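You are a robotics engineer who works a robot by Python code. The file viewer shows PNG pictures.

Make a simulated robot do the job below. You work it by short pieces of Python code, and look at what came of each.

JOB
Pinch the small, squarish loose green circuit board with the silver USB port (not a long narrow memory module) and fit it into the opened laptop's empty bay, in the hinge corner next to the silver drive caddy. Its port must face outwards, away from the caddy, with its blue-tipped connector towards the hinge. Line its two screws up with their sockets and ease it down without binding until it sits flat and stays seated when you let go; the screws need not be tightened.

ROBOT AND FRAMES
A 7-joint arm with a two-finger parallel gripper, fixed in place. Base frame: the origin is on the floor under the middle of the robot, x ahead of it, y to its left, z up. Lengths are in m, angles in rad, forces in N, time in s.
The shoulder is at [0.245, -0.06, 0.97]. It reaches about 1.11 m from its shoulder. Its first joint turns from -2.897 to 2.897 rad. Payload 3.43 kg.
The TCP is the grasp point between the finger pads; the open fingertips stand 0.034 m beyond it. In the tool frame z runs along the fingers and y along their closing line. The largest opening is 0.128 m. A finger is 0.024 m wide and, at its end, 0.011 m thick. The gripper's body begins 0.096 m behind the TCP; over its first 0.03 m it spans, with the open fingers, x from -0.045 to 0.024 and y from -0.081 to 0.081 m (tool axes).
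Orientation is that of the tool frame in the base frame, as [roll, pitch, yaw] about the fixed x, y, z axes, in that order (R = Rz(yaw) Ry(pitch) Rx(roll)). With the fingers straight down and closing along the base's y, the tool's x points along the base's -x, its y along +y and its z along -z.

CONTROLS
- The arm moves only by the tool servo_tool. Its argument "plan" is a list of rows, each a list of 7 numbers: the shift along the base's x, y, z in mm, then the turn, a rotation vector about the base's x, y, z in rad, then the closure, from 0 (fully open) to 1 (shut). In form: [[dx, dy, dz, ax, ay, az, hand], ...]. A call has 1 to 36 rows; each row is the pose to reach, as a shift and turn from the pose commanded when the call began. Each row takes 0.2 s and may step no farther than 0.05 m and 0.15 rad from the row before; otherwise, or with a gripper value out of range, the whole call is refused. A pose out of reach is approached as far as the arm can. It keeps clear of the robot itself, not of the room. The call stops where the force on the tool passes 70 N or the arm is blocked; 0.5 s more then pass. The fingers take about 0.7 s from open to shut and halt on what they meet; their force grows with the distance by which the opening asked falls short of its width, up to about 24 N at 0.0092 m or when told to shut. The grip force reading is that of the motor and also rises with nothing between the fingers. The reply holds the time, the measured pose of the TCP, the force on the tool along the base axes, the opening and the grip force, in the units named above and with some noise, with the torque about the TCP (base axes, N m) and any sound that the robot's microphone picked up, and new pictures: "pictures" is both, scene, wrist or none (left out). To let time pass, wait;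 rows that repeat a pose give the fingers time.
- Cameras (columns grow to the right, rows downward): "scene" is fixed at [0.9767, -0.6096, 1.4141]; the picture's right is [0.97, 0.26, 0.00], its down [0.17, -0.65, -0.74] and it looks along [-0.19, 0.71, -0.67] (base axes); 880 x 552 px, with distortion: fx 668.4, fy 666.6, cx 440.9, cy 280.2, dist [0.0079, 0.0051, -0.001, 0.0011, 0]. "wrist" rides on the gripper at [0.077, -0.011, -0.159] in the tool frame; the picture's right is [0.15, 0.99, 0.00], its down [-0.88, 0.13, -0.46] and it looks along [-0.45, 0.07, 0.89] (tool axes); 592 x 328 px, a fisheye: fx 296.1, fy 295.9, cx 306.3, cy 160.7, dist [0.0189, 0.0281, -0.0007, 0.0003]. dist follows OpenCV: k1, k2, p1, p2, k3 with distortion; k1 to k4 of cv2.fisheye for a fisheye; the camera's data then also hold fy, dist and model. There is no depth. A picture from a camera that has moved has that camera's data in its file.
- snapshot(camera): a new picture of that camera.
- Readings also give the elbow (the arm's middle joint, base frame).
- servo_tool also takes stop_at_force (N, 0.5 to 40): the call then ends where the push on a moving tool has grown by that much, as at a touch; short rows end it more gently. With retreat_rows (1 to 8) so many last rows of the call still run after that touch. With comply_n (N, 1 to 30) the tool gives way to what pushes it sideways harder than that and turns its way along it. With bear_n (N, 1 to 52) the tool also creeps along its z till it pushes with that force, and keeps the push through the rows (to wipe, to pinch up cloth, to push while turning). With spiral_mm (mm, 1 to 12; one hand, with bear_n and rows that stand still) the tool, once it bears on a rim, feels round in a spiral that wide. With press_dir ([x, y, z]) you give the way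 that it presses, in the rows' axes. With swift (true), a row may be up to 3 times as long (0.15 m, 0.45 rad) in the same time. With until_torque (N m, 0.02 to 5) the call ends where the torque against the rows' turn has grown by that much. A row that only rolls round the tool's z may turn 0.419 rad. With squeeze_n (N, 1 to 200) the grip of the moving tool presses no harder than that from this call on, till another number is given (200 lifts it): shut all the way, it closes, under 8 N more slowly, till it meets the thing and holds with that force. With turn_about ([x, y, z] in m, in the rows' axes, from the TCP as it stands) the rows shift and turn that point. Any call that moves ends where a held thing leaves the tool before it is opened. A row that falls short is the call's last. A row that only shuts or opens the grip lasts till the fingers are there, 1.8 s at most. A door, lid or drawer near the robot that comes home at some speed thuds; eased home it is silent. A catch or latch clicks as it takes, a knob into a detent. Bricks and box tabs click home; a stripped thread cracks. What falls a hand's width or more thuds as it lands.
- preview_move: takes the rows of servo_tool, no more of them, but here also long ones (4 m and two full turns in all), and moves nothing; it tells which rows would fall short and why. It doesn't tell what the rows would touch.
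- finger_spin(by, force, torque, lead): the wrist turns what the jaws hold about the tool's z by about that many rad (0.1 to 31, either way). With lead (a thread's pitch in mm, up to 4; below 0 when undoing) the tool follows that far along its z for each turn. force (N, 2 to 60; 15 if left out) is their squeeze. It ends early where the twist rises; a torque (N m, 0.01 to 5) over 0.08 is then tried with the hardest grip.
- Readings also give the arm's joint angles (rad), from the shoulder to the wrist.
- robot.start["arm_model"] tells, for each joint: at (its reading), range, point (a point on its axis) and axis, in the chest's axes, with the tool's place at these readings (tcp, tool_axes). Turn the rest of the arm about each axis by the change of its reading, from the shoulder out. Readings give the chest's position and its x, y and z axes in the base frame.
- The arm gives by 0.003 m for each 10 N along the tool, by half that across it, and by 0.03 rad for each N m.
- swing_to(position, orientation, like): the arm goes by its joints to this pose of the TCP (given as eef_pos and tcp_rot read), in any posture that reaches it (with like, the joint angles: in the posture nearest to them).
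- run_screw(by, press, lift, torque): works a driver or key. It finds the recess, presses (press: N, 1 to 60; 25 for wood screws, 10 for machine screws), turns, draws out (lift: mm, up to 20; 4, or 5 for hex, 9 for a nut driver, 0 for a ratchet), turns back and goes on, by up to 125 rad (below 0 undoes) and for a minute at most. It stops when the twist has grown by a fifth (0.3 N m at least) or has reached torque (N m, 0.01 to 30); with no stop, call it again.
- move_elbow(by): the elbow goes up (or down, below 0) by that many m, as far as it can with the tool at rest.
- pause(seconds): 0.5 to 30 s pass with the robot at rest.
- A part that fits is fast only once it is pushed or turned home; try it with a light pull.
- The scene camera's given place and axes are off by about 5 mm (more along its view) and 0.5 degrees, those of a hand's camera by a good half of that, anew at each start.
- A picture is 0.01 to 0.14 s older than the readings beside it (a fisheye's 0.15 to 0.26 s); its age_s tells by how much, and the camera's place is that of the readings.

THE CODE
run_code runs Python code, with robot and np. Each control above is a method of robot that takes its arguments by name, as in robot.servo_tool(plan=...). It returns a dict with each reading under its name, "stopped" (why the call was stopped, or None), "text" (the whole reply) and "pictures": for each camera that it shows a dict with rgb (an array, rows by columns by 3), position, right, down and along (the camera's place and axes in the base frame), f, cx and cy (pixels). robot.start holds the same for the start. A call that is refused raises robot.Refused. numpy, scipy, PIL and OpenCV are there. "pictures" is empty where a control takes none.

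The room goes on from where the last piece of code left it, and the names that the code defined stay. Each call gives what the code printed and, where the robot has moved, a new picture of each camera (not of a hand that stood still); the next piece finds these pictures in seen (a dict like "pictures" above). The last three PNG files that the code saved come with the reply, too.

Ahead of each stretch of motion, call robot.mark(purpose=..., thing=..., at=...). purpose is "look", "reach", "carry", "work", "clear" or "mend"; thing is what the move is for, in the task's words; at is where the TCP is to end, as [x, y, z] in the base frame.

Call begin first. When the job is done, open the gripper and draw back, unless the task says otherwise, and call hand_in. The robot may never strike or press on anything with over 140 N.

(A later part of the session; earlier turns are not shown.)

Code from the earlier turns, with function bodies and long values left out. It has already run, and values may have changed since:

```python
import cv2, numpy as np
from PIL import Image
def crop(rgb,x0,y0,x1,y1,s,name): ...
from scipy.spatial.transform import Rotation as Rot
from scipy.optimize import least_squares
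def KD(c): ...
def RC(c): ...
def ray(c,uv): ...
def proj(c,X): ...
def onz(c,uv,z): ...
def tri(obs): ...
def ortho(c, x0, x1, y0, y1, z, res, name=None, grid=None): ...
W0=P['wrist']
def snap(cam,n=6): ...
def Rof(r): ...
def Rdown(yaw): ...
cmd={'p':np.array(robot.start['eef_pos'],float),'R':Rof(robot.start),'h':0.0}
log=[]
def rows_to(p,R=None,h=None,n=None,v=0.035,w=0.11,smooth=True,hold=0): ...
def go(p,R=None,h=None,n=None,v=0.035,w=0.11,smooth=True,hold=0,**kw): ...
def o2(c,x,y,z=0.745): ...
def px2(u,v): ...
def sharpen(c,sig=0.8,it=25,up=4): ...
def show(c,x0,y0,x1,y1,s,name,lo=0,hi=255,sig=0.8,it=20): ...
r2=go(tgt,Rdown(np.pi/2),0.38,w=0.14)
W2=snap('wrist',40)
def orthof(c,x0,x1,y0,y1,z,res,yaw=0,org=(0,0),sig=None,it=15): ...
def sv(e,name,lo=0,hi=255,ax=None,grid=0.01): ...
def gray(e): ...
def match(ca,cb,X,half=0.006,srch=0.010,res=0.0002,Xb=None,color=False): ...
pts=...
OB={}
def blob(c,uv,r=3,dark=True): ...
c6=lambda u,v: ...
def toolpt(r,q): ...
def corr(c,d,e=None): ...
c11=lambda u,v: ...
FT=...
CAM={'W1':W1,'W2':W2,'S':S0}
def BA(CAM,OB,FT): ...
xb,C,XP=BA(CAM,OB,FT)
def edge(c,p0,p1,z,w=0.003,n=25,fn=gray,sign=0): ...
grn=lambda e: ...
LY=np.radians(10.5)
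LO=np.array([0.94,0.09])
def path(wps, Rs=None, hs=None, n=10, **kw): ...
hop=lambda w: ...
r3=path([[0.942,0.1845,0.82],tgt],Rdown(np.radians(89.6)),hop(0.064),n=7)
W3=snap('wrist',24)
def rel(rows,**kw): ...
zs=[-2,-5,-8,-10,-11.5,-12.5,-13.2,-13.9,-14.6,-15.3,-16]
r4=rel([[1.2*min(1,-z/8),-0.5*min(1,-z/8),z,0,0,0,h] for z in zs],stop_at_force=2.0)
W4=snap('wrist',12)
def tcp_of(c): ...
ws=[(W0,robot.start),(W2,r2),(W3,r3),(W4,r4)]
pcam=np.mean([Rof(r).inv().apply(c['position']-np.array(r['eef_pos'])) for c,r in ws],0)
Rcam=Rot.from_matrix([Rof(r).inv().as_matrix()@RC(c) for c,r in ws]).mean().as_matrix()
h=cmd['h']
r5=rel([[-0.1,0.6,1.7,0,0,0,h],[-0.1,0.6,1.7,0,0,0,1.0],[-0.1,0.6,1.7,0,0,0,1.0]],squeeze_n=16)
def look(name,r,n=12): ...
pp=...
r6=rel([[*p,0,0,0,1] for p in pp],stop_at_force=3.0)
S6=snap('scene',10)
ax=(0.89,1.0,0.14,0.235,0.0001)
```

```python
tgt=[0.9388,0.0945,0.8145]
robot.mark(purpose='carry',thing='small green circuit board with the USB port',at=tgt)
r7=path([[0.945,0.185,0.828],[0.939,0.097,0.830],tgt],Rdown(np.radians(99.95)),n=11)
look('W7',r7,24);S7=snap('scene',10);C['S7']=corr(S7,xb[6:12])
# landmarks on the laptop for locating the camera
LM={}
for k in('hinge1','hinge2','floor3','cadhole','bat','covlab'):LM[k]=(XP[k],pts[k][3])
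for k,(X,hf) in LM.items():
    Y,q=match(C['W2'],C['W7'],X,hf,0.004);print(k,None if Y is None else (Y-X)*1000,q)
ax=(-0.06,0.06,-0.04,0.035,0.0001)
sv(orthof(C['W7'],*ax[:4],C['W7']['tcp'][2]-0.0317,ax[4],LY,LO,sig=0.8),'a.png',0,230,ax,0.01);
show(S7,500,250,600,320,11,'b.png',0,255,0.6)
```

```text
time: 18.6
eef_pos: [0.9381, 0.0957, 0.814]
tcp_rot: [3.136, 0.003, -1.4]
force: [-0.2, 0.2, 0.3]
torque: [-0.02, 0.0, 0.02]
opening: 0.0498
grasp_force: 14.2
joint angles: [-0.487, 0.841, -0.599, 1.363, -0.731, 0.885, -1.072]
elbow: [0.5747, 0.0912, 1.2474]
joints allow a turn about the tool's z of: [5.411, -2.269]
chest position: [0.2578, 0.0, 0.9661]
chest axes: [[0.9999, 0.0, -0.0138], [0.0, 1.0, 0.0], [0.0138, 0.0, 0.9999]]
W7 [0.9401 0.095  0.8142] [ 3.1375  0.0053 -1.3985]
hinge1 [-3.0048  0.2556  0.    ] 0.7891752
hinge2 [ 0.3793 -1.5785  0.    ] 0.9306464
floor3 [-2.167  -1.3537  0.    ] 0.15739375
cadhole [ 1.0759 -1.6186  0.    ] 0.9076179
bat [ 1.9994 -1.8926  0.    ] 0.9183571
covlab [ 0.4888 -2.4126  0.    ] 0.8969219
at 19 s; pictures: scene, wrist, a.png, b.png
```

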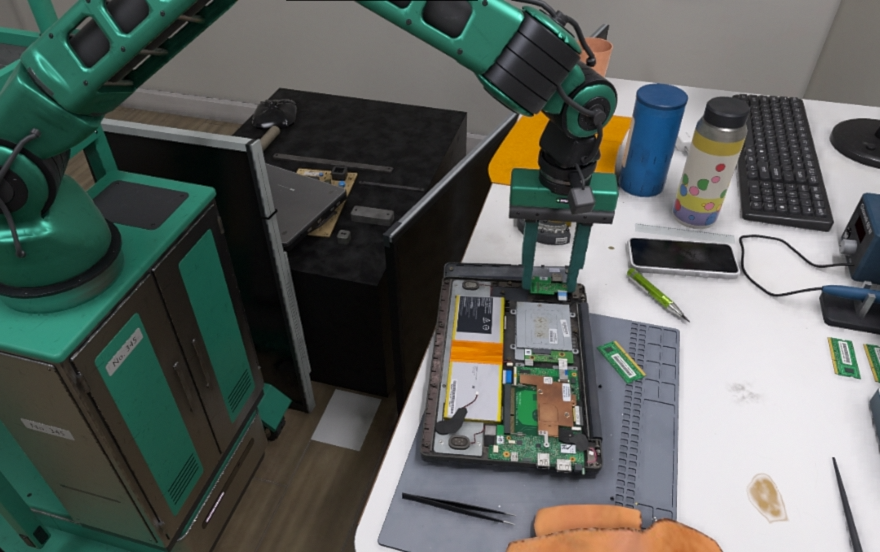

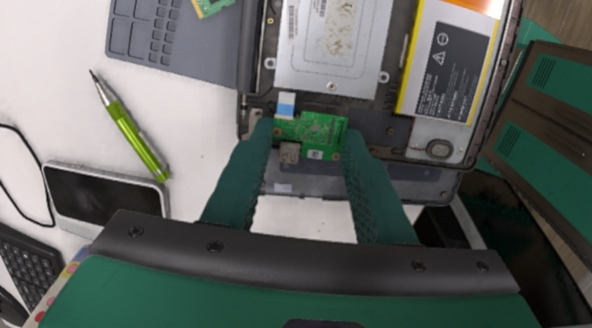

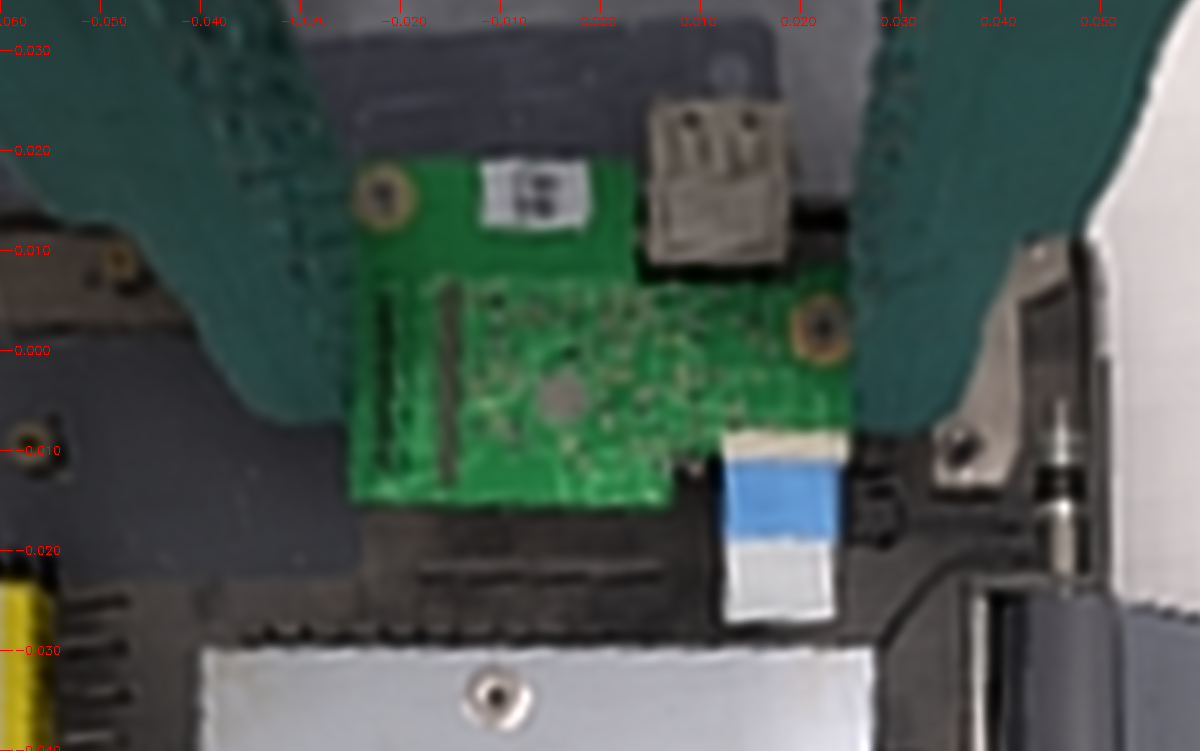

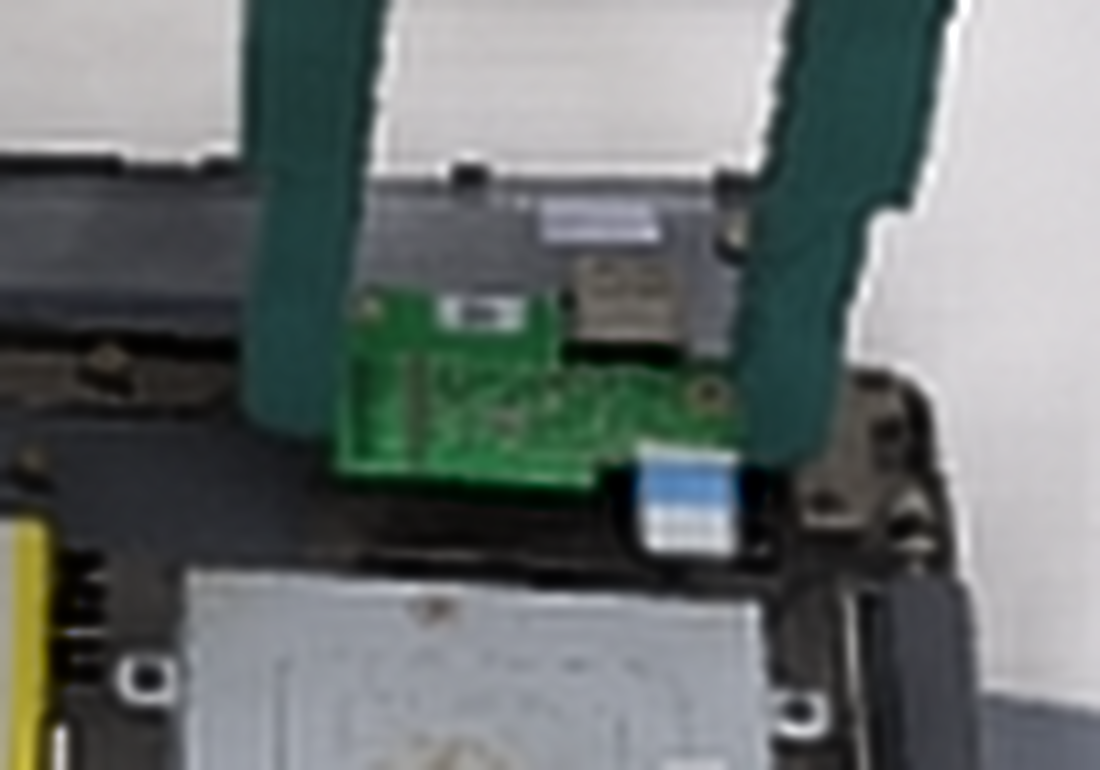

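```python
def addobs(k,ref,X,hf,names,srch=0.004,th=0.8):
    o=dict(OB.get(k,[(ref,proj(C[ref],X))]))
    for n in names:
        uv=proj(C[n],X);H,Wd=C[n]['rgb'].shape[:2]
        if not(8<uv[0]<Wd-8 and 8<uv[1]<H-8):continue
        Y,q=match(C[ref],C[n],X,hf,srch)
        if q>th:o[n]=proj(C[n],Y)
    OB[k]=list(o.items())
for k in('hinge2','cadhole','bat','covlab','mat','phone'):addobs(k,'W2',XP[k],pts[k][3],['W7','W5','W4'],th=0.85)
for k in('hinge1','floor2','floor3'):addobs(k,'W2',XP[k],pts[k][3],['W5','W4'],th=0.85)
for n in('W4','W5'):OB['dot3'].append((n,blob(C[n],proj(C[n],XP['dot3']),4)))
OB['spot'].append(('W5',blob(C['W5'],proj(C['W5'],XP['spot']),6)))
new={'spk':((438,149),0.773,0.011),'batc':((399,112),0.776,0.005),'batc2':((470,122),0.776,0.005),'tabL':((384,77),0.774,0.005),'tabR':((270,63),0.774,0.005),'cadL':((374,99),0.7757,0.004),
'bat2':((440,48),0.776,0.010),'cadlab':((291,22),0.7757,0.008),'cadrust':((337,38),0.7757,0.009),'post2':((391,131),0.773,0.004),'post1':((379,153),0.773,0.004),'pin':((243,104),0.774,0.005),'mat2':((140,35),0.752,0.012),'covs':((443,193),0.757,0.004)}
for k,(uv,z,hf) in new.items():addobs(k,'W7',onz(C['W7'],np.array(uv,float),z),hf,['W1','W2','S','W4','W5'],th=0.85)
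for n in('W4','W5','W7'):
    CAM[n]=dict(C[n]);inv=np.r_[-Rot.from_rotvec(xb[3:6]).inv().apply(xb[:3]),-xb[3:6]];CAM[n]=corr(C[n],inv)
xb0=xb.copy();Cold=dict(C)
xb,Cn,XP=BA(CAM,OB,FT)
```

```text
wrist [-0.0001 -0.0021 -0.0028 -0.0032 -0.0014  0.0021] scene [ 0.0026  0.0005  0.0022  0.0023 -0.0083 -0.0051  0.0002] per view [[ 0.0001  0.0007  0.0001  0.0007 -0.0001 -0.0007]
 [ 0.0005 -0.0002 -0.0009  0.0003 -0.0012  0.0005]
 [-0.0002 -0.0006  0.0006  0.     -0.0006 -0.0004]
 [ 0.0008 -0.0007 -0.0007 -0.0006 -0.0002  0.0052]
 [-0.0006  0.0013  0.001   0.0002  0.0014 -0.0034]]
floor1 [0.9176 0.0852 0.7677] [('W2', [0.1, -0.1]), ('W1', [0.1, 0.1]), ('S', [0.0, -0.0])]
floor2 [0.9374 0.0963 0.7676] [('W2', [0.1, 0.2]), ('W1', [0.3, -0.0]), ('S', [-0.1, -0.0]), ('W4', [-0.1, -0.4])]
floor3 [0.9039 0.096  0.7676] [('W2', [-0.1, -0.4]), ('W1', [-0.1, -0.1]), ('S', [-0.0, -0.2]), ('W5', [0.1, 0.1]), ('W4', [-0.1, 0.1])]
floor4 [0.9265 0.0823 0.7676] [('W2', [0.0, -0.0]), ('W1', [0.0, 0.1]), ('S', [-0.1, 0.0])]
hinge1 [0.9747 0.108  0.7726] [('W2', [0.0, 0.0]), ('W1', [0.1, -0.0]), ('S', [0.1, -0.0]), ('W5', [-0.2, -0.3]), ('W4', [0.2, 0.2])]
hinge2 [0.9776 0.0916 0.7729] [('W2', [0.2, 0.1]), ('W1', [0.0, 0.0]), ('S', [0.1, -0.2]), ('W7', [-0.1, -0.3])]
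label [0.9335 0.1951 0.7535] [('W2', [0.1, -0.0]), ('W1', [0.0, 0.1]), ('S', [0.0, 0.0])]
covlab [0.9416 0.1577 0.7563] [('W2', [0.3, 0.1]), ('W1', [0.1, 0.1]), ('S', [-0.0, 0.1]), ('W7', [-0.1, 0.0]), ('W5', [-0.3, -0.2]), ('W4', [0.2, 0.0])]
rib [0.9564 0.1538 0.7545] [('W2', [0.1, -0.1]), ('W1', [0.1, 0.1]), ('S', [0.0, -0.0])]
cadhole [0.9342 0.0567 0.7748] [('W2', [-0.0, 0.1]), ('W1', [-0.0, 0.0]), ('W7', [0.1, -0.1])]
mat [1.1204 0.0853 0.7512] [('W2', [-0.0, -0.0]), ('S', [-0.0, 0.0]), ('W7', [0.0, 0.0])]
bat [0.8654 0.0336 0.7752] [('W2', [-0.1, -0.0]), ('W1', [-0.0, -0.0]), ('S', [0.0, 0.0]), ('W7', [0.1, 0.1])]
phone [1.0553 0.1962 0.76  ] [('W2', [-0.1, -0.1]), ('W1', [-0.0, 0.0]), ('S', [-0.1, 0.1]), ('W7', [0.2, 0.0]), ('W5', [0.1, 0.2]), ('W4', [-0.1, -0.0])]
usb [0.9517 0.1994 0.7571] [('W2', [-0.1, -0.0]), ('S', [-0.1, -0.0])]
dot1 [0.8919 0.201  0.749 ] [('W2', [-0.1, 0.0]), ('W1', [-0.0, -0.0]), ('S', [-0.1, -0.0])]
dot2 [0.8914 0.1908 0.749 ] [('W2', [-0.1, 0.1]), ('W1', [-0.1, -0.1]), ('S', [0.0, 0.0])]
dot3 [1.0177 0.1538 0.7492] [('W2', [-0.3, 0.0]), ('W1', [-0.3, -0.2]), ('S', [-0.0, 0.0]), ('W4', [-0.1, 0.0]), ('W5', [0.2, 0.1])]
spot [1.0183 0.2416 0.7492] [('W1', [-0.1, 0.1]), ('S', [0.2, 0.0]), ('W5', [0.2, 0.0])]
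spk [0.8334 0.0763 0.7705] [('W7', [-0.1, -0.0]), ('W2', [0.1, -0.0])]
batc [0.8809 0.0584 0.7751] [('W7', [-0.1, 0.2]), ('W1', [-0.1, -0.1]), ('W2', [0.1, -0.0]), ('S', [0.1, 0.1])]
batc2 [0.8198 0.045  0.7742] [('W7', [0.1, 0.0]), ('W2', [-0.1, 0.0])]
tabL [0.9006 0.0386 0.772 ] [('W7', [0.1, -0.1]), ('W1', [0.1, 0.0]), ('S', [0.2, -0.0])]
tabR [0.9788 0.0546 0.7715] [('W7', [-0.1, -0.0]), ('S', [-0.2, -0.0])]
cadL [0.9024 0.0555 0.7753] [('W7', [0.1, 0.0]), ('W1', [-0.2, -0.1]), ('W2', [-0.2, 0.1]), ('S', [0.0, 0.0])]
bat2 [0.871  0.0039 0.775 ] [('W7', [0.1, 0.1]), ('W1', [0.0, 0.0]), ('S', [0.1, 0.1])]
cadrust [0.9414 0.0244 0.7748] [('W7', [0.0, 0.0]), ('S', [0.0, 0.0])]
post1 [0.8792 0.096  0.7692] [('W7', [0.0, 0.2]), ('W2', [-0.2, -0.2]), ('S', [-0.3, -0.1])]
pin [0.9893 0.0876 0.7748] [('W7', [-0.1, -0.0]), ('W2', [0.1, -0.0])]
covs [0.7932 0.1205 0.7543] [('W7', [-0.2, -0.0]), ('W2', [0.2, 0.0])]
[ 0.4 -0.1 -0.  -0.1 -0.1 -0.1 -0.7  0.  -0.  -0.6  0.4 -0.2]
at 19 s; pictures: none, as the robot has not moved
```

```python
C=dict(Cn);ZB=0.7535;ZF=0.7676
for n in('W1','W2','S','W7'): print(n,'caddy',edge(C[n],(0.905,0.0565),(0.937 if n=='W1' else 0.955,0.0622 if n=='W1' else 0.0653),0.775,0.002))
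print('caddy sides W7',edge(C['W7'],(0.9075,0.028),(0.9145,-0.012),0.775,0.002),edge(C['W7'],(0.976,0.045),(0.984,-0.00),0.775,0.002))
print('wall',edge(C['W2'],(0.87,0.1),(0.965,0.1168),0.772,0.002,sign=1),edge(C['W2'],(0.87,0.1),(0.965,0.1168),0.772,0.002,sign=-1))
# board as seen in hand (W6 pixels), with W5's pose
B6=dict(C['W5']);B6={k:v for k,v in B6.items() if not isinstance(k,tuple)};B6['rgbf']=Cold['W6']['rgbf'];B6['rgb']=Cold['W6']['rgb']
B7=dict(B6);B7['rgbf']=Cold['W7']['rgbf']
gg=lambda e:(e[...,1]-e[...,2]).astype(np.float32)
for b in(B6,B7):
    print('L',edge(b,(0.9158,0.166),(0.916,0.190),ZB,0.0015,fn=gg),'R',edge(b,(0.9655,0.173),(0.9657,0.186),ZB,0.0015,fn=gg),'T',edge(b,(0.917,0.1985),(0.943,0.1983),ZB,0.0015),'B',edge(b,(0.917,0.164),(0.946,0.1637),ZB,0.0015))
    print('pins',edge(b,(0.9245,0.166),(0.9247,0.185),ZB,0.0008,fn=grn),edge(b,(0.9265,0.166),(0.9267,0.185),ZB,0.0008,fn=grn))
for X in([0.9335,0.194,ZB],[0.938,0.178,ZB],[0.958,0.180,ZB]):
    print([ (match(C['W5'],b,np.array(X),0.004,0.002)[0]-X)*1000 for b in(B6,B7)])
ax=(0.905,0.98,0.145,0.21,0.0001)
sv(np.hstack([orthof(b,*ax[:4],ZB,ax[4],sig=0.8) for b in(B6,B7)]),'a.png',0,230,ax,0.005);
```

```text
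W1 caddy (array([0.9209, 0.06  ]), np.float64(10.1293535933247))
W2 caddy (array([0.9299, 0.0612]), np.float64(9.99181702241771))
S caddy (array([0.9299, 0.0616]), np.float64(10.420910324725103))
W7 caddy (array([0.9299, 0.0613]), np.float64(10.338004733481887))
caddy sides W7 (array([0.9114, 0.0081]), np.float64(-79.48201113974626)) (array([0.9807, 0.0226]), np.float64(-78.6707349563659))
wall (array([0.9174, 0.1088]), np.float64(10.261572231249641)) (array([0.9177, 0.1072]), np.float64(10.153581150542935))
L (array([0.9156, 0.178 ]), np.float64(88.89584001463466)) R (array([0.9657, 0.1795]), np.float64(89.61247582729708)) T (array([0.93  , 0.1985]), np.float64(0.20781618995315818)) B (array([0.9315, 0.1636]), np.float64(-0.4620135867792577))
pins (array([0.9243, 0.1755]), np.float64(89.36586209575897)) (array([0.9267, 0.1755]), np.float64(90.16803953900312))
L (array([0.9155, 0.178 ]), np.float64(88.27062596747079)) R (array([0.9656, 0.1795]), np.float64(91.20238727064141)) T (array([0.93  , 0.1984]), np.float64(0.912609865899335)) B (array([0.9315, 0.164 ]), np.float64(-0.5655581641951556))
pins (array([0.9243, 0.1755]), np.float64(89.6939948965404)) (array([0.9266, 0.1755]), np.float64(90.24062632851641))
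[array([ 0.0196, -0.0551,  0.    ]), array([ 0.0673, -0.051 ,  0.    ])]
[array([0.0096, 0.0121, 0.    ]), array([ 0.0791, -0.0429,  0.    ])]
[array([ 0.0246, -0.1222,  0.    ]), array([ 0.0132, -0.1124,  0.    ])]
at 19 s; pictures: a.png
```

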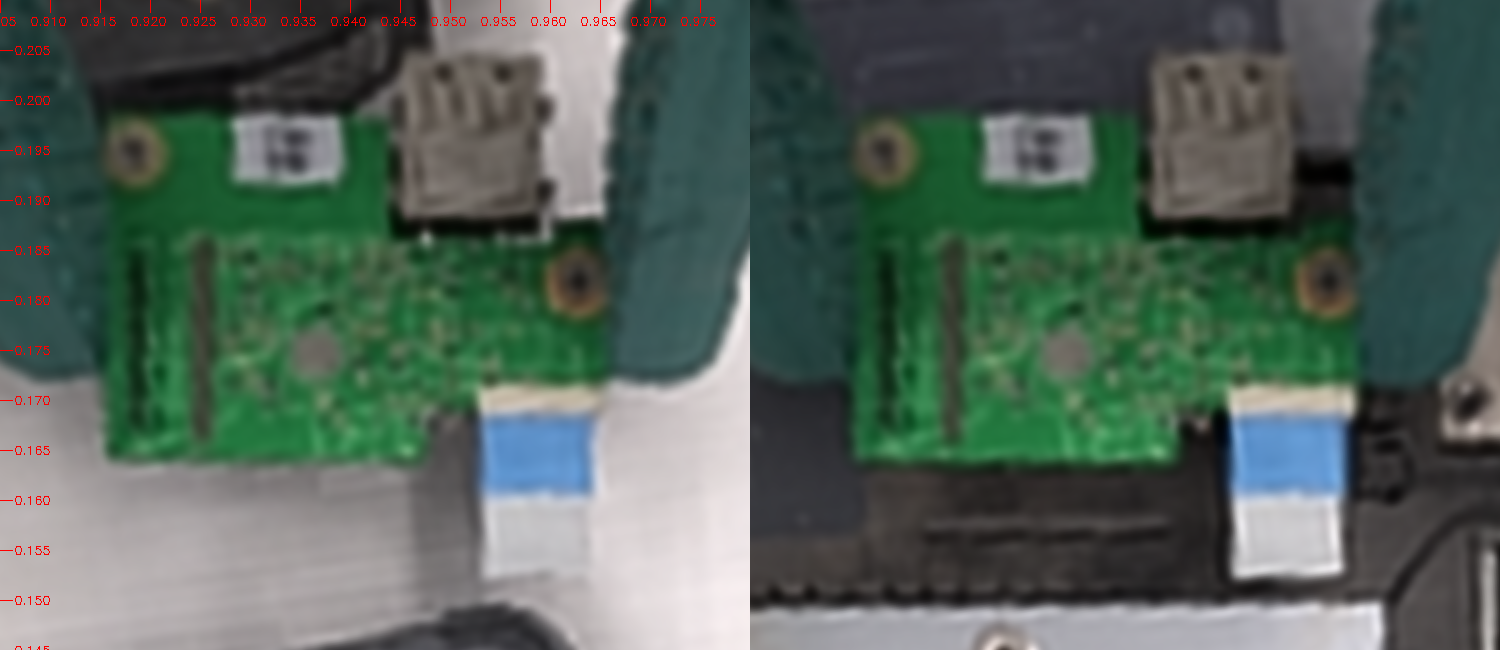

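```python
LY=np.radians(10.2);RL=Rot.from_euler('z',LY);L3=np.array([*LO,ZF])
Rb5=Rot.from_euler('z',-0.3,degrees=True).as_matrix();pb5=np.array([0.9406,0.1812,ZB])
pbc=RC(C['W5']).T@(pb5-C['W5']['position']);Rbc=RC(C['W5']).T@Rb5
def board(c):
    p=c['position']+RC(c)@pbc;R=Rot.from_matrix(RC(c)@Rbc)
    return RL.inv().apply(p-L3)*1000,(RL.inv()*R).as_euler('xyz',degrees=True)
print(board(C['W7']))
OUT=[np.array([(-25,-17.3),(6.8,-17.3),(6.8,-12.5),(25,-12.5),(25,7),(4,7),(4,17.3),(-25,17.3)]),np.array([(5,5.5),(18.5,5.5),(18.5,21.5),(5,21.5)]),np.array([(12.7,-10),(23.5,-10),(23.5,-29),(12.7,-29)]),
 np.array([(25,-9),(36,-9),(36,15),(25,15)]),np.array([(-25,-9),(-36,-9),(-36,15),(-25,15)])]
def overlay(c,z,p,yaw,name,gain=1.6):
    ax=(-0.055,0.055,-0.035,0.03,0.0001)
    im=sv(orthof(c,*ax[:4],z,ax[4],LY,LO,sig=0.8)*gain,None,20,230,ax,0.005)
    R=Rot.from_euler('z',yaw,degrees=True).as_matrix()[:2,:2]
    f=lambda q:np.round(((np.array(q)@R.T+p[:2])*[1,-1]+[55,30])*10).astype(np.int32)
    for o in OUT:cv2.polylines(im,[f(o)],True,(0,255,0),1)
    for s in((-22.1,13.4),(22.1,0.6)):cv2.circle(im,tuple(int(v) for v in f(s)),12,(255,255,0),1)
    Image.fromarray(im).save(name)
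p,e=board(C['W7']);overlay(C['W2'],ZF+0.003,p,e[2],'a.png')
TR=[(XP[k],hf) for k,hf in(('cadhole',.005),('mat',.008),('bat',.008),('phone',.008),('spk',.011),('batc',.005),('batc2',.005),('tabL',.005),('tabR',.005),('cadL',.004),('bat2',.01),('cadrust',.009),('covs',.005),('covlab',.008),('pin',.004))]
def locate(name,r,n=10):
    c=look(name,r,n);ob=[]
    for X,hf in TR:
        Y,q=match(C['W7'],c,X,hf,0.004)
        if q>0.85:ob.append((X,proj(c,Y)))
    Xs=np.array([o[0] for o in ob]);U=np.array([o[1] for o in ob]);z=np.zeros(6)
    s=least_squares(lambda e:np.r_[((proj(corr(c,z,e),Xs)-U)/0.15).ravel(),e[:3]/0.002,e[3:]/0.004],z,loss='soft_l1',x_scale=0.001)
    C[name]=corr(c,z,s.x)
    b=dict(B7);b={k:v for k,v in b.items() if not isinstance(k,tuple)};b['rgbf']=c['rgbf']
    sl=[]
    for X in([0.9335,0.194,ZB],[0.922,0.170,ZB],[0.958,0.180,ZB],[0.9585,0.166,ZB]):
        Y,q=match(B7,b,np.array(X),0.004,0.004);sl.append(None if Y is None else np.round((Y-X)[:2]*1000,2).tolist())
    p,e=board(C[name]);print('  n',len(ob),'rms',round(float(np.sqrt(np.mean(s.fun[:-6]**2))*.15),2),'BOARD',p.round(2),e.round(2),'slip',sl)
    return p,e
locate('T7',r7)
```

```text
(array([-0.1869,  3.1935, 16.0049]), array([ 0.0835, -0.0068, -0.6958]))
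T7 [0.9401 0.095  0.8142] [ 3.1375  0.0053 -1.3985]
  n 15 rms 0.03 BOARD [-0.19  3.19 16.  ] [ 0.09 -0.02 -0.7 ] slip [[-0.0, -0.01], [-0.0, 0.0], [-0.0, 0.01], [-0.01, 0.0]]
at 19 s; pictures: a.png
```

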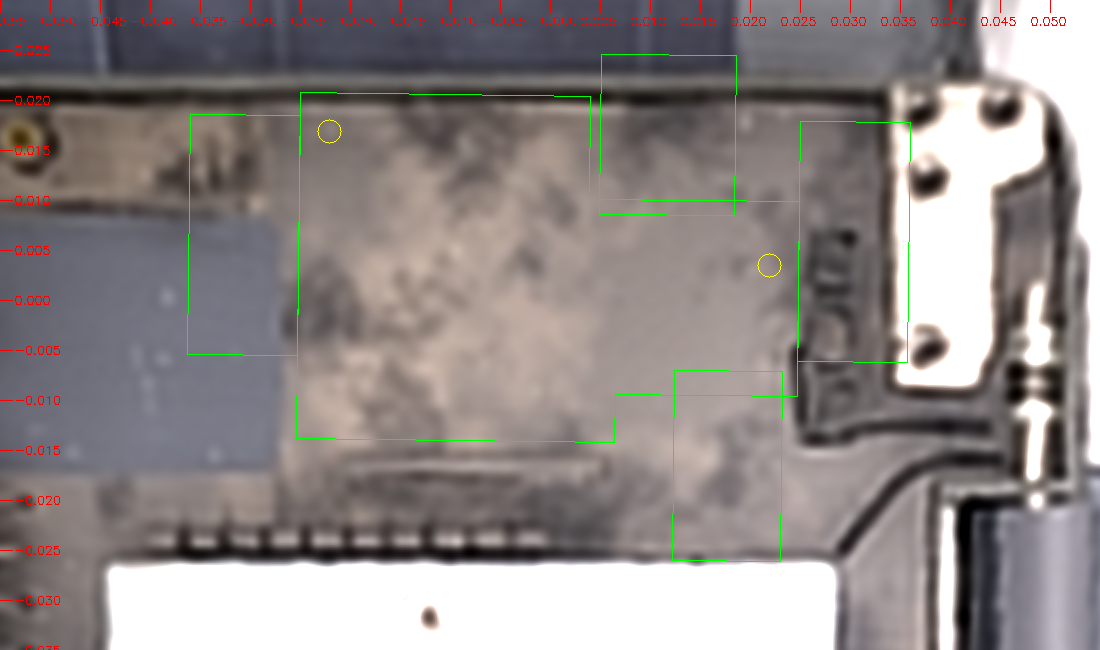

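```python
def Lrow(x,y,z,yaw=0,h=None):
    d=RL.apply([x,y,z]);return [*d,0,0,np.radians(yaw),cmd['h'] if h is None else h]
robot.mark(purpose='carry',thing='small green circuit board into the laptop bay',at=[0.9375,0.0937,0.803])
zs=[-1,-2.5,-4,-5.3,-6.3]+list(np.arange(-7,-15.1,-0.6))
r8=rel([Lrow(-2.2*min(1,-z/4),-1.0*min(1,-z/4),z,0.7*min(1,-z/4)) for z in zs],stop_at_force=2.0)
p,e=locate('T8',r8)
def view(name,p):
    ax=(-0.06,0.06,-0.04,0.035,0.0001)
    sv(orthof(C[name],*ax[:4],ZF+p[2]/1000,ax[4],LY,LO,sig=0.8),'a.png',0,200,ax,0.01)
    s=snap('scene',8);show(s,500,255,600,320,11,'b.png',0,220,0.6);return s
S8=view('T8',p)
```

```text
time: 20.8
eef_pos: [0.9359, 0.0932, 0.8068]
tcp_rot: [3.14, 0.007, -1.388]
force: [0.0, 0.5, 0.7]
torque: [0.01, -0.01, -0.01]
opening: 0.0498
grasp_force: 14.6
stopped in row 9: the force on the tool changed by as much as was asked; the commanded pose now lies on the row's line, as far along as the tool got
T8 [0.9357 0.0934 0.8087] [ 3.141   0.0082 -1.3869]
  n 15 rms 0.1 BOARD [-2.96  0.73  8.4 ] [ 0.33 -0.2   0.21] slip [[-0.0, -0.02], [-0.0, -0.02], [-0.01, 0.01], [-0.24, 0.06]]
at 21 s; pictures: scene, wrist, a.png, b.png
```

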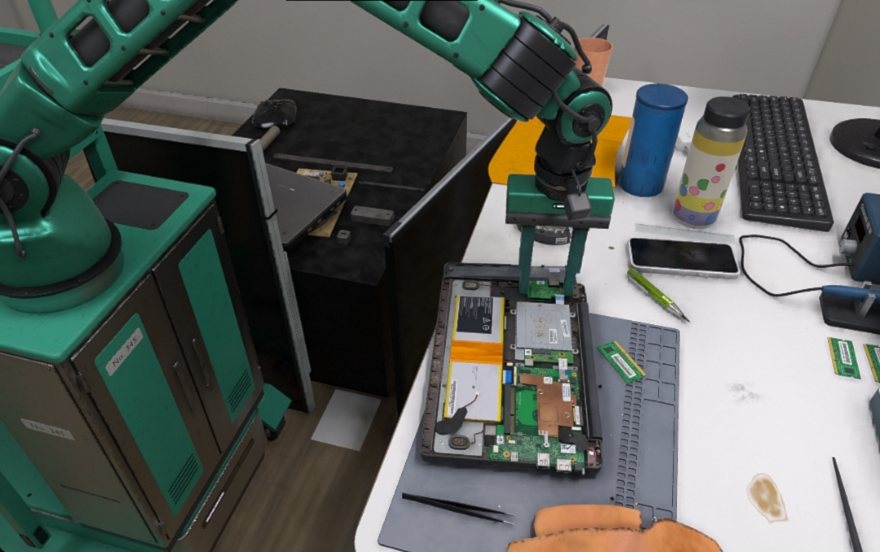

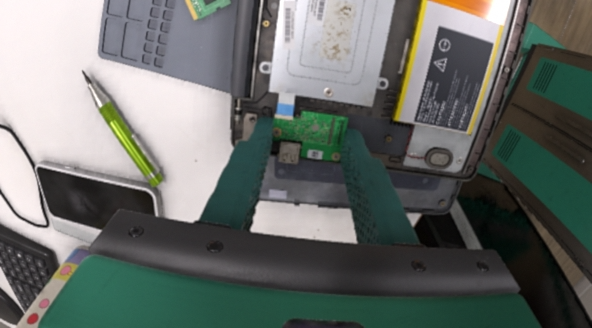

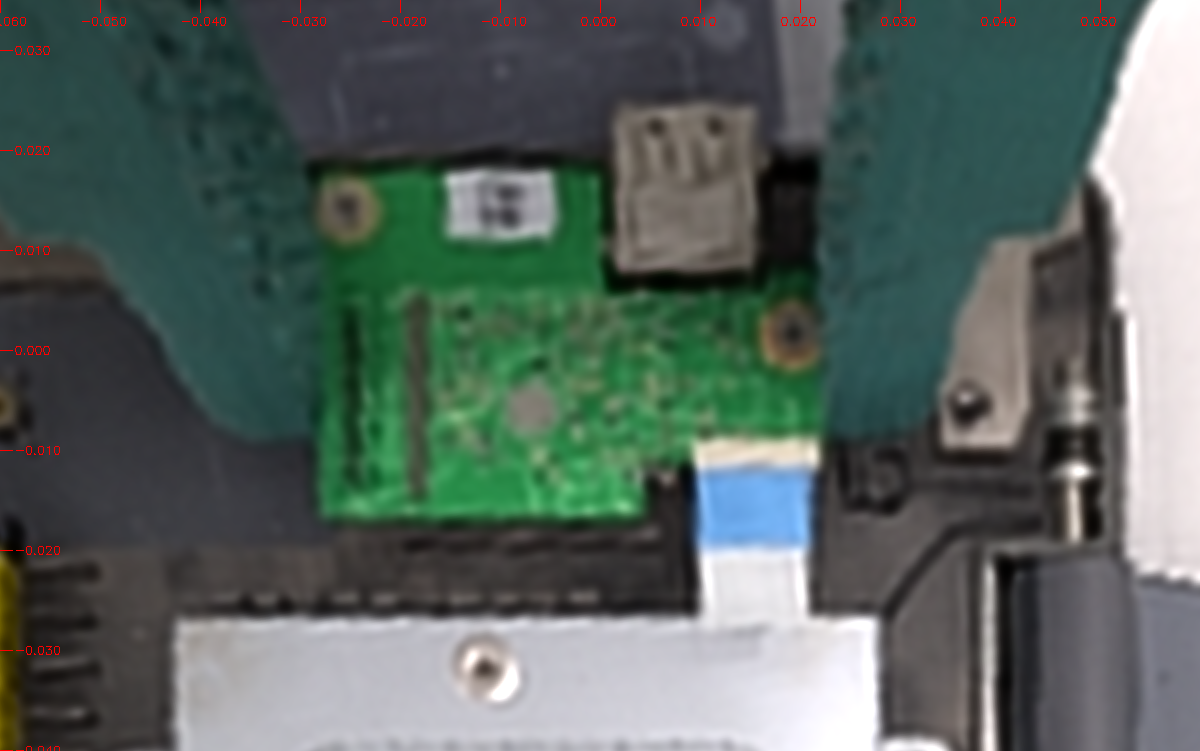

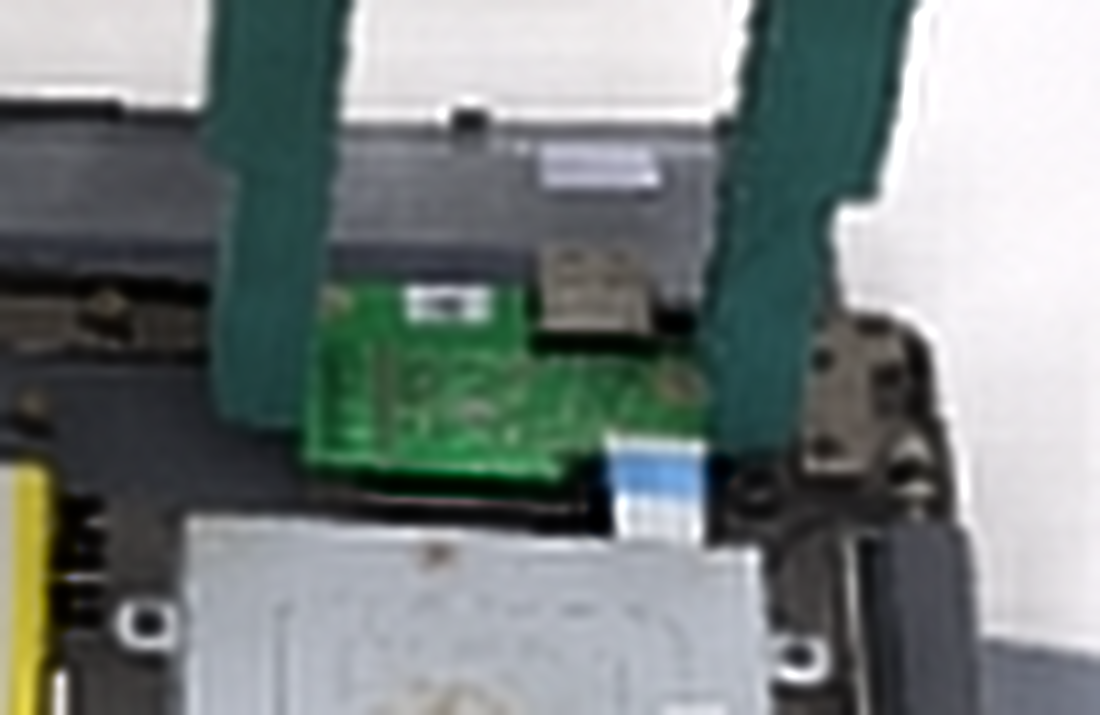

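```python
robot.mark(purpose='work',thing='line the board\'s two screws up with their sockets',at=[0.9367,0.095,0.804])
rows=[Lrow(1.0*s,1.6*s,0) for s in(0.2,0.4,0.6,0.8,1,1,1,1,1)]
r9=rel(rows,bear_n=3.0)
p,e=locate('T9',r9)
S9=view('T9',p)
```

```text
time: 22.7
eef_pos: [0.9363, 0.0948, 0.8084]
tcp_rot: [-3.141, 0.003, -1.39]
force: [-1.3, -1.8, 3.1]
mean force: [-0.99, -1.86, 2.95]
torque: [-0.09, -0.1, -0.06]
opening: 0.0497
grasp_force: 14.4
T9 [0.9368 0.0944 0.8067] [-3.1405  0.0026 -1.3891]
  n 15 rms 0.17 BOARD [-2.62  1.61  8.23] [ 0.2  -0.32  0.01] slip [[-0.01, -0.01], [0.0, 0.01], [-0.0, 0.02], [-0.22, 0.08]]
at 23 s; pictures: scene, wrist, a.png, b.png
```

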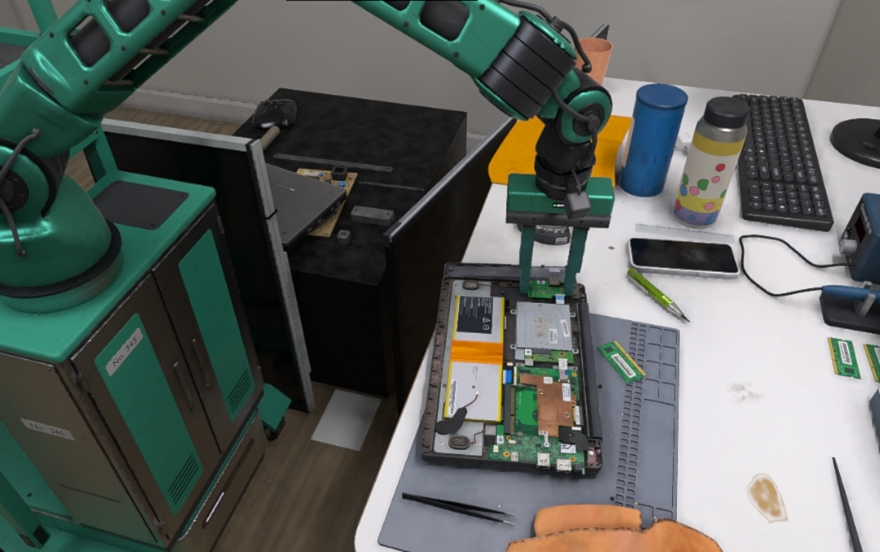

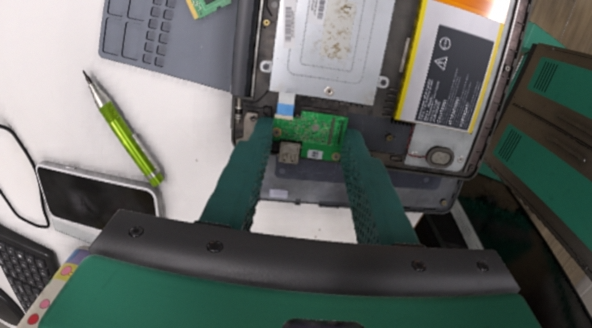

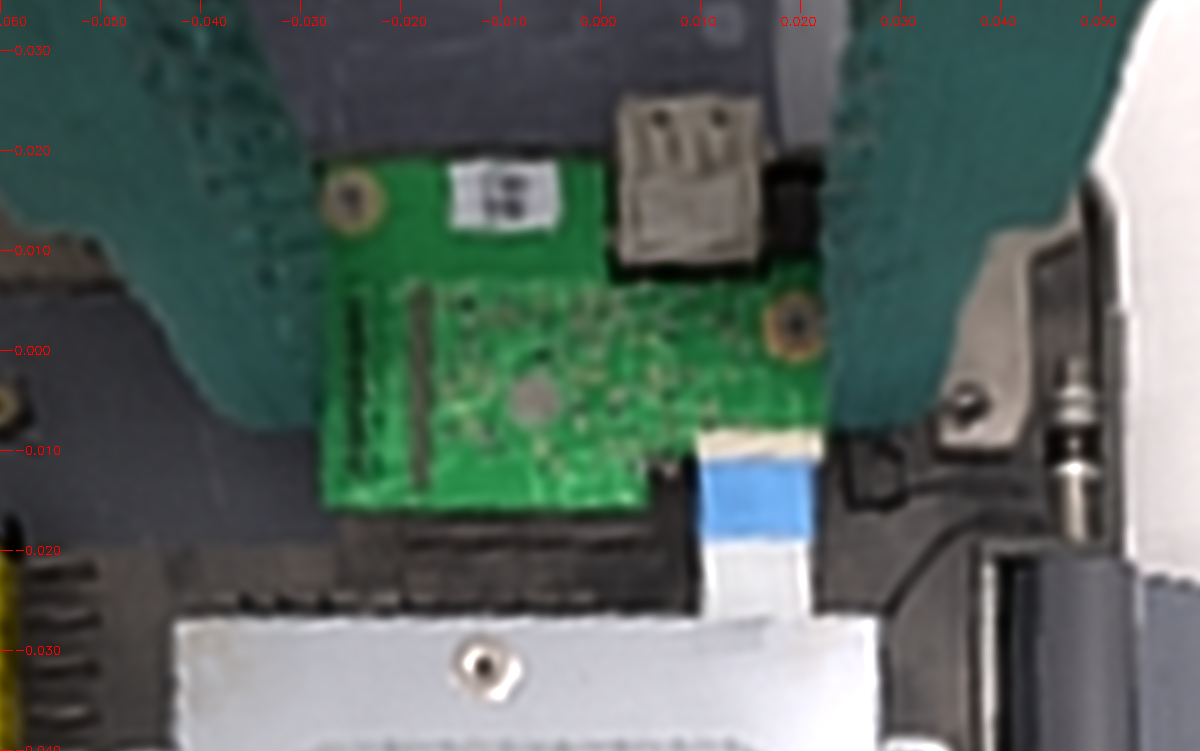

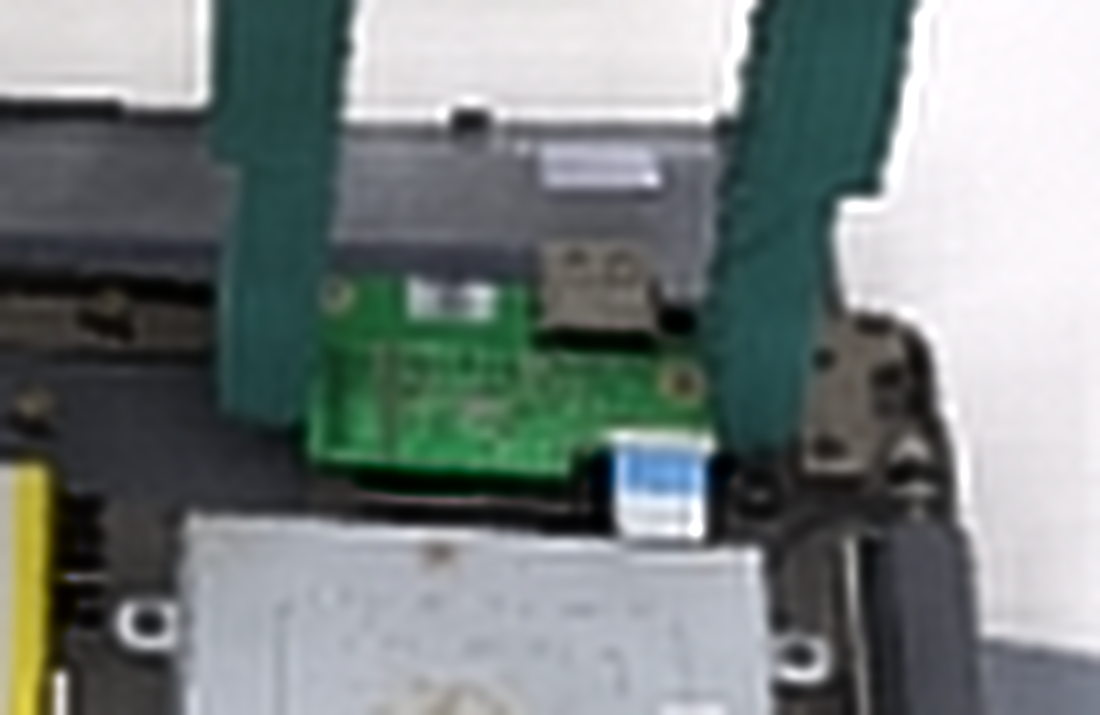

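```python
def feel(n=5,first=None):
    rs=([first] if first else [])+[robot.pause(seconds=0.5) for i in range(n)]
    F=np.array([r.get('mean force',r['force']) for r in rs]);T=np.array([r['torque'] for r in rs])
    print(np.c_[F,T]);F=RL.inv().apply(F.mean(0));T=RL.inv().apply(T.mean(0));z=-0.035
    A=np.array([[0,F[2]],[-F[2],0],[F[1],-F[0]]]);b=np.array([T[0]+z*F[1],T[1]-z*F[0],T[2]])
    xy=np.linalg.lstsq(A,b,rcond=None)[0]*1000
    print('F',F.round(2),'T',T.round(3),'contact from board centre mm',(xy+[0.5,3]).round(1));return rs[-1]
print([ (l['force'],l['torque']) for l in log[:7]])
r=feel(4,r9);print(r['text'])
```

```text
[([-0.8, 0.8, -0.2], [0.02, 0.01, 0.02]), ([-1.3, -0.4, -0.3], [0.03, 0.03, 0.01]), ([0.0, 0.7, 0.1], [-0.01, 0.0, 0.0]), ([-0.2, 0.3, 0.9], [0.04, -0.03, 0.03]), ([-0.4, -0.7, 0.7], [0.02, 0.03, 0.0]), ([0.0, 0.2, -0.4], [0.01, -0.01, 0.0]), ([-0.2, 0.2, 0.3], [-0.02, 0.0, 0.02])]
[[-0.99 -1.86  2.95 -0.09 -0.1  -0.06]
 [-0.49 -2.2   2.17 -0.07 -0.09 -0.04]
 [-1.   -1.74  2.47 -0.04 -0.08 -0.11]
 [-1.02 -2.1   3.02 -0.06 -0.08 -0.06]
 [-0.49 -2.02  2.45 -0.06 -0.09 -0.06]]
F [-1.14 -1.81  2.61] T [-0.079 -0.075 -0.066] contact from board centre mm [41.3 -0.8]
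time: 24.8
eef_pos: [0.9363, 0.0949, 0.8084]
tcp_rot: [-3.141, 0.003, -1.39]
force: [-0.4, -1.1, 1.7]
mean force: [-0.49, -2.02, 2.45]
torque: [-0.06, -0.09, -0.06]
opening: 0.0497
grasp_force: 14.5
joint angles: [-0.499, 0.843, -0.613, 1.388, -0.724, 0.859, -1.094]
elbow: [0.5767, 0.0923, 1.2486]
chest position: [0.2577, 0.0, 0.9662]
chest axes: [[0.9999, 0.0, -0.0137], [0.0, 1.0, 0.0], [0.0137, 0.0, 0.9999]]
at 25 s; pictures: scene, wrist
```

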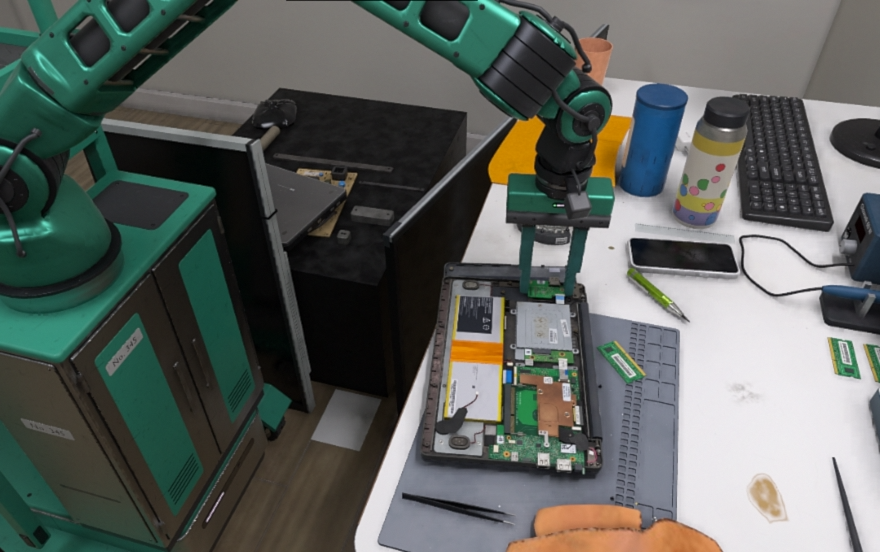

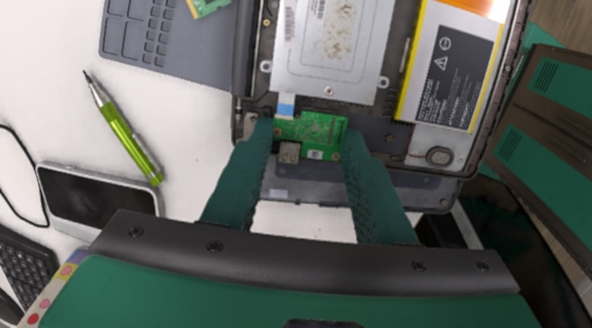

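```python
def Trow(x,y,z,rx=0,ry=0,rz=0,h=None):
    return [*RL.apply([x,y,z]),*RL.apply(np.radians([rx,ry,rz])),cmd['h'] if h is None else h]
def pts_of(p,e):
    R=Rot.from_euler('xyz',e,degrees=True)
    print('  Atip',(p+R.apply([-22.1,13.4,-4.4])).round(2),'Btip',(p+R.apply([22.1,0.6,-4.4])).round(2),'fing+',(p+R.apply([36,3,-2.5])).round(2),'fing-',(p+R.apply([-36,3,-2.5])).round(2))
robot.mark(purpose='work',thing='line the board\'s two screws up with their sockets',at=[0.934,0.0945,0.8055])
piv=[float(v) for v in RL.apply([0.036,0,-0.034])]
rows=[Trow(-0.1,-0.3,0.7),Trow(-0.1,-0.5,1.3)]+[Trow(-0.1,-0.5,1.3,ry=-a) for a in np.arange(0.3,4.6,0.35)]
r10=rel(rows,turn_about=piv,stop_at_force=2.0)
p,e=locate('T10',r10);pts_of(p,e)
S10=view('T10',p)
```

```text
time: 26.2
eef_pos: [0.9364, 0.0952, 0.8084]
tcp_rot: [-3.141, 0.003, -1.387]
force: [0.0, 0.4, 0.7]
torque: [-0.03, -0.02, -0.03]
opening: 0.0498
grasp_force: 14.1
stopped in row 5: the force on the tool changed by as much as was asked; the commanded pose now lies on the row's line, as far along as the tool got
T10 [0.937  0.0949 0.8066] [-3.1389  0.0033 -1.3862]
  n 15 rms 0.11 BOARD [-2.77  1.51  8.29] [ 0.26 -0.48  0.18] slip [[-0.01, -0.01], [0.01, -0.02], [-0.03, 0.02], [-0.27, 0.07]]
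  Atip [-24.87  14.86   3.76] Btip [19.37  2.21  4.08] fing+ [33.24  4.64  6.1 ] fing- [-38.76   4.41   5.5 ]
at 26 s; pictures: scene, wrist, a.png, b.png
```

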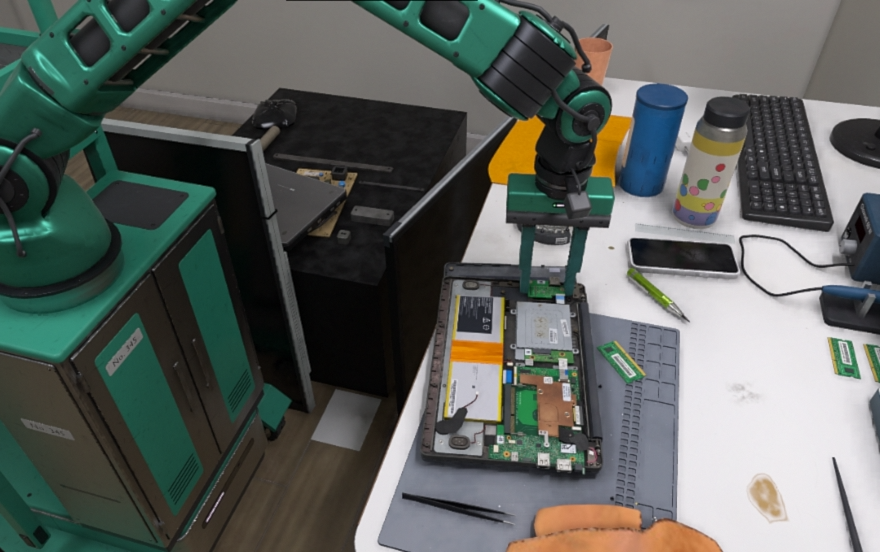

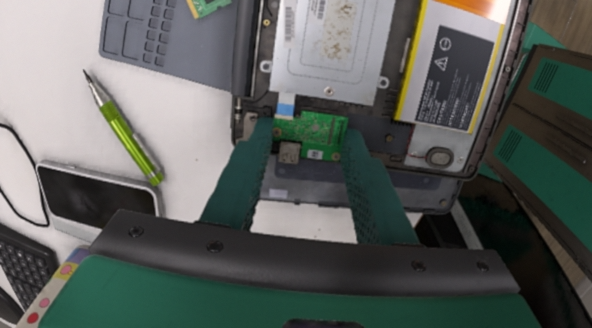

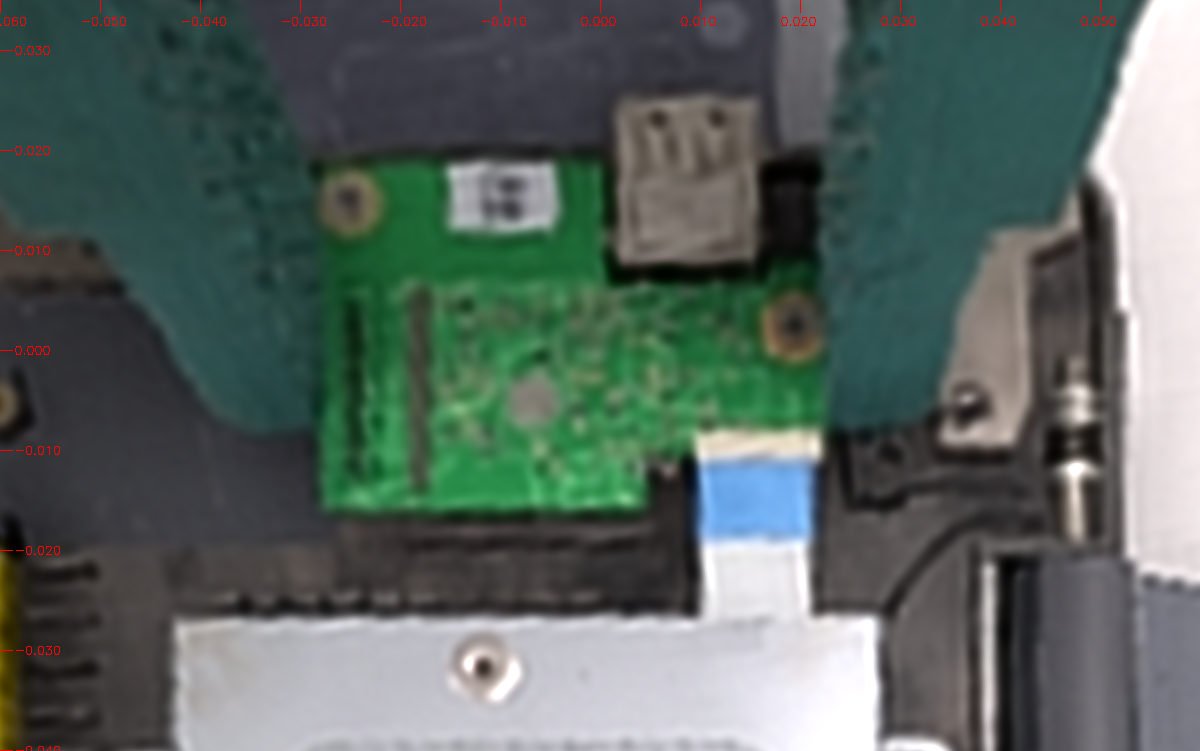

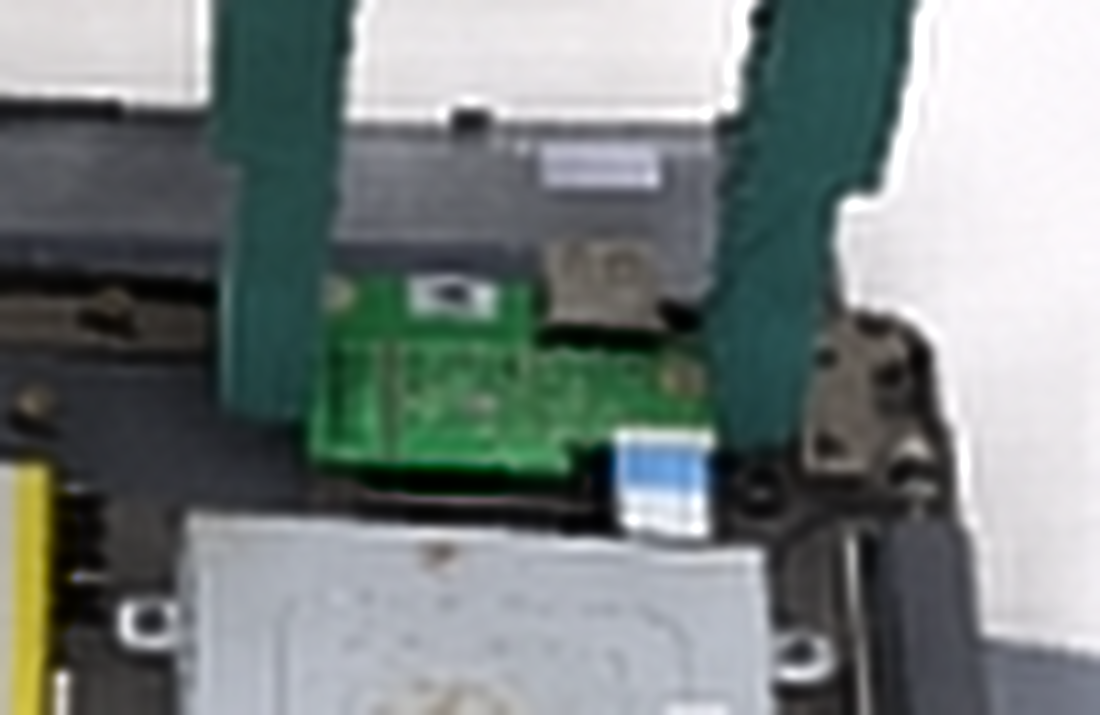

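```python
robot.mark(purpose='work',thing='line the board\'s two screws up with their sockets',at=[0.934,0.0945,0.8055])
rows=[Trow(0.3,0,0.6)]+[Trow(0.6,0,0.8,ry=-a) for a in np.arange(0.3,4.6,0.35)]
r11=rel(rows,turn_about=piv,stop_at_force=3.0)
p,e=locate('T11',r11);pts_of(p,e)
S11=view('T11',p)
```

```text
time: 29.4
eef_pos: [0.9354, 0.094, 0.8059]
tcp_rot: [-3.055, 0.002, -1.387]
force: [0.0, -1.9, 1.9]
torque: [0.03, 0.04, 0.02]
opening: 0.0498
grasp_force: 14.2
T11 [0.9339 0.0941 0.8067] [-3.0552  0.0009 -1.3858]
  n 15 rms 0.12 BOARD [-1.68  1.72  6.82] [ 0.05 -4.86  0.25] slip [[0.01, -0.01], [-0.01, -0.01], [0.0, 0.06], [-0.17, -0.06]]
  Atip [-23.39  15.03   0.57] Btip [20.71  2.42  4.3 ] fing+ [34.39  4.88  7.38] fing- [-37.35   4.56   1.28]
at 29 s; pictures: scene, wrist, a.png, b.png
```

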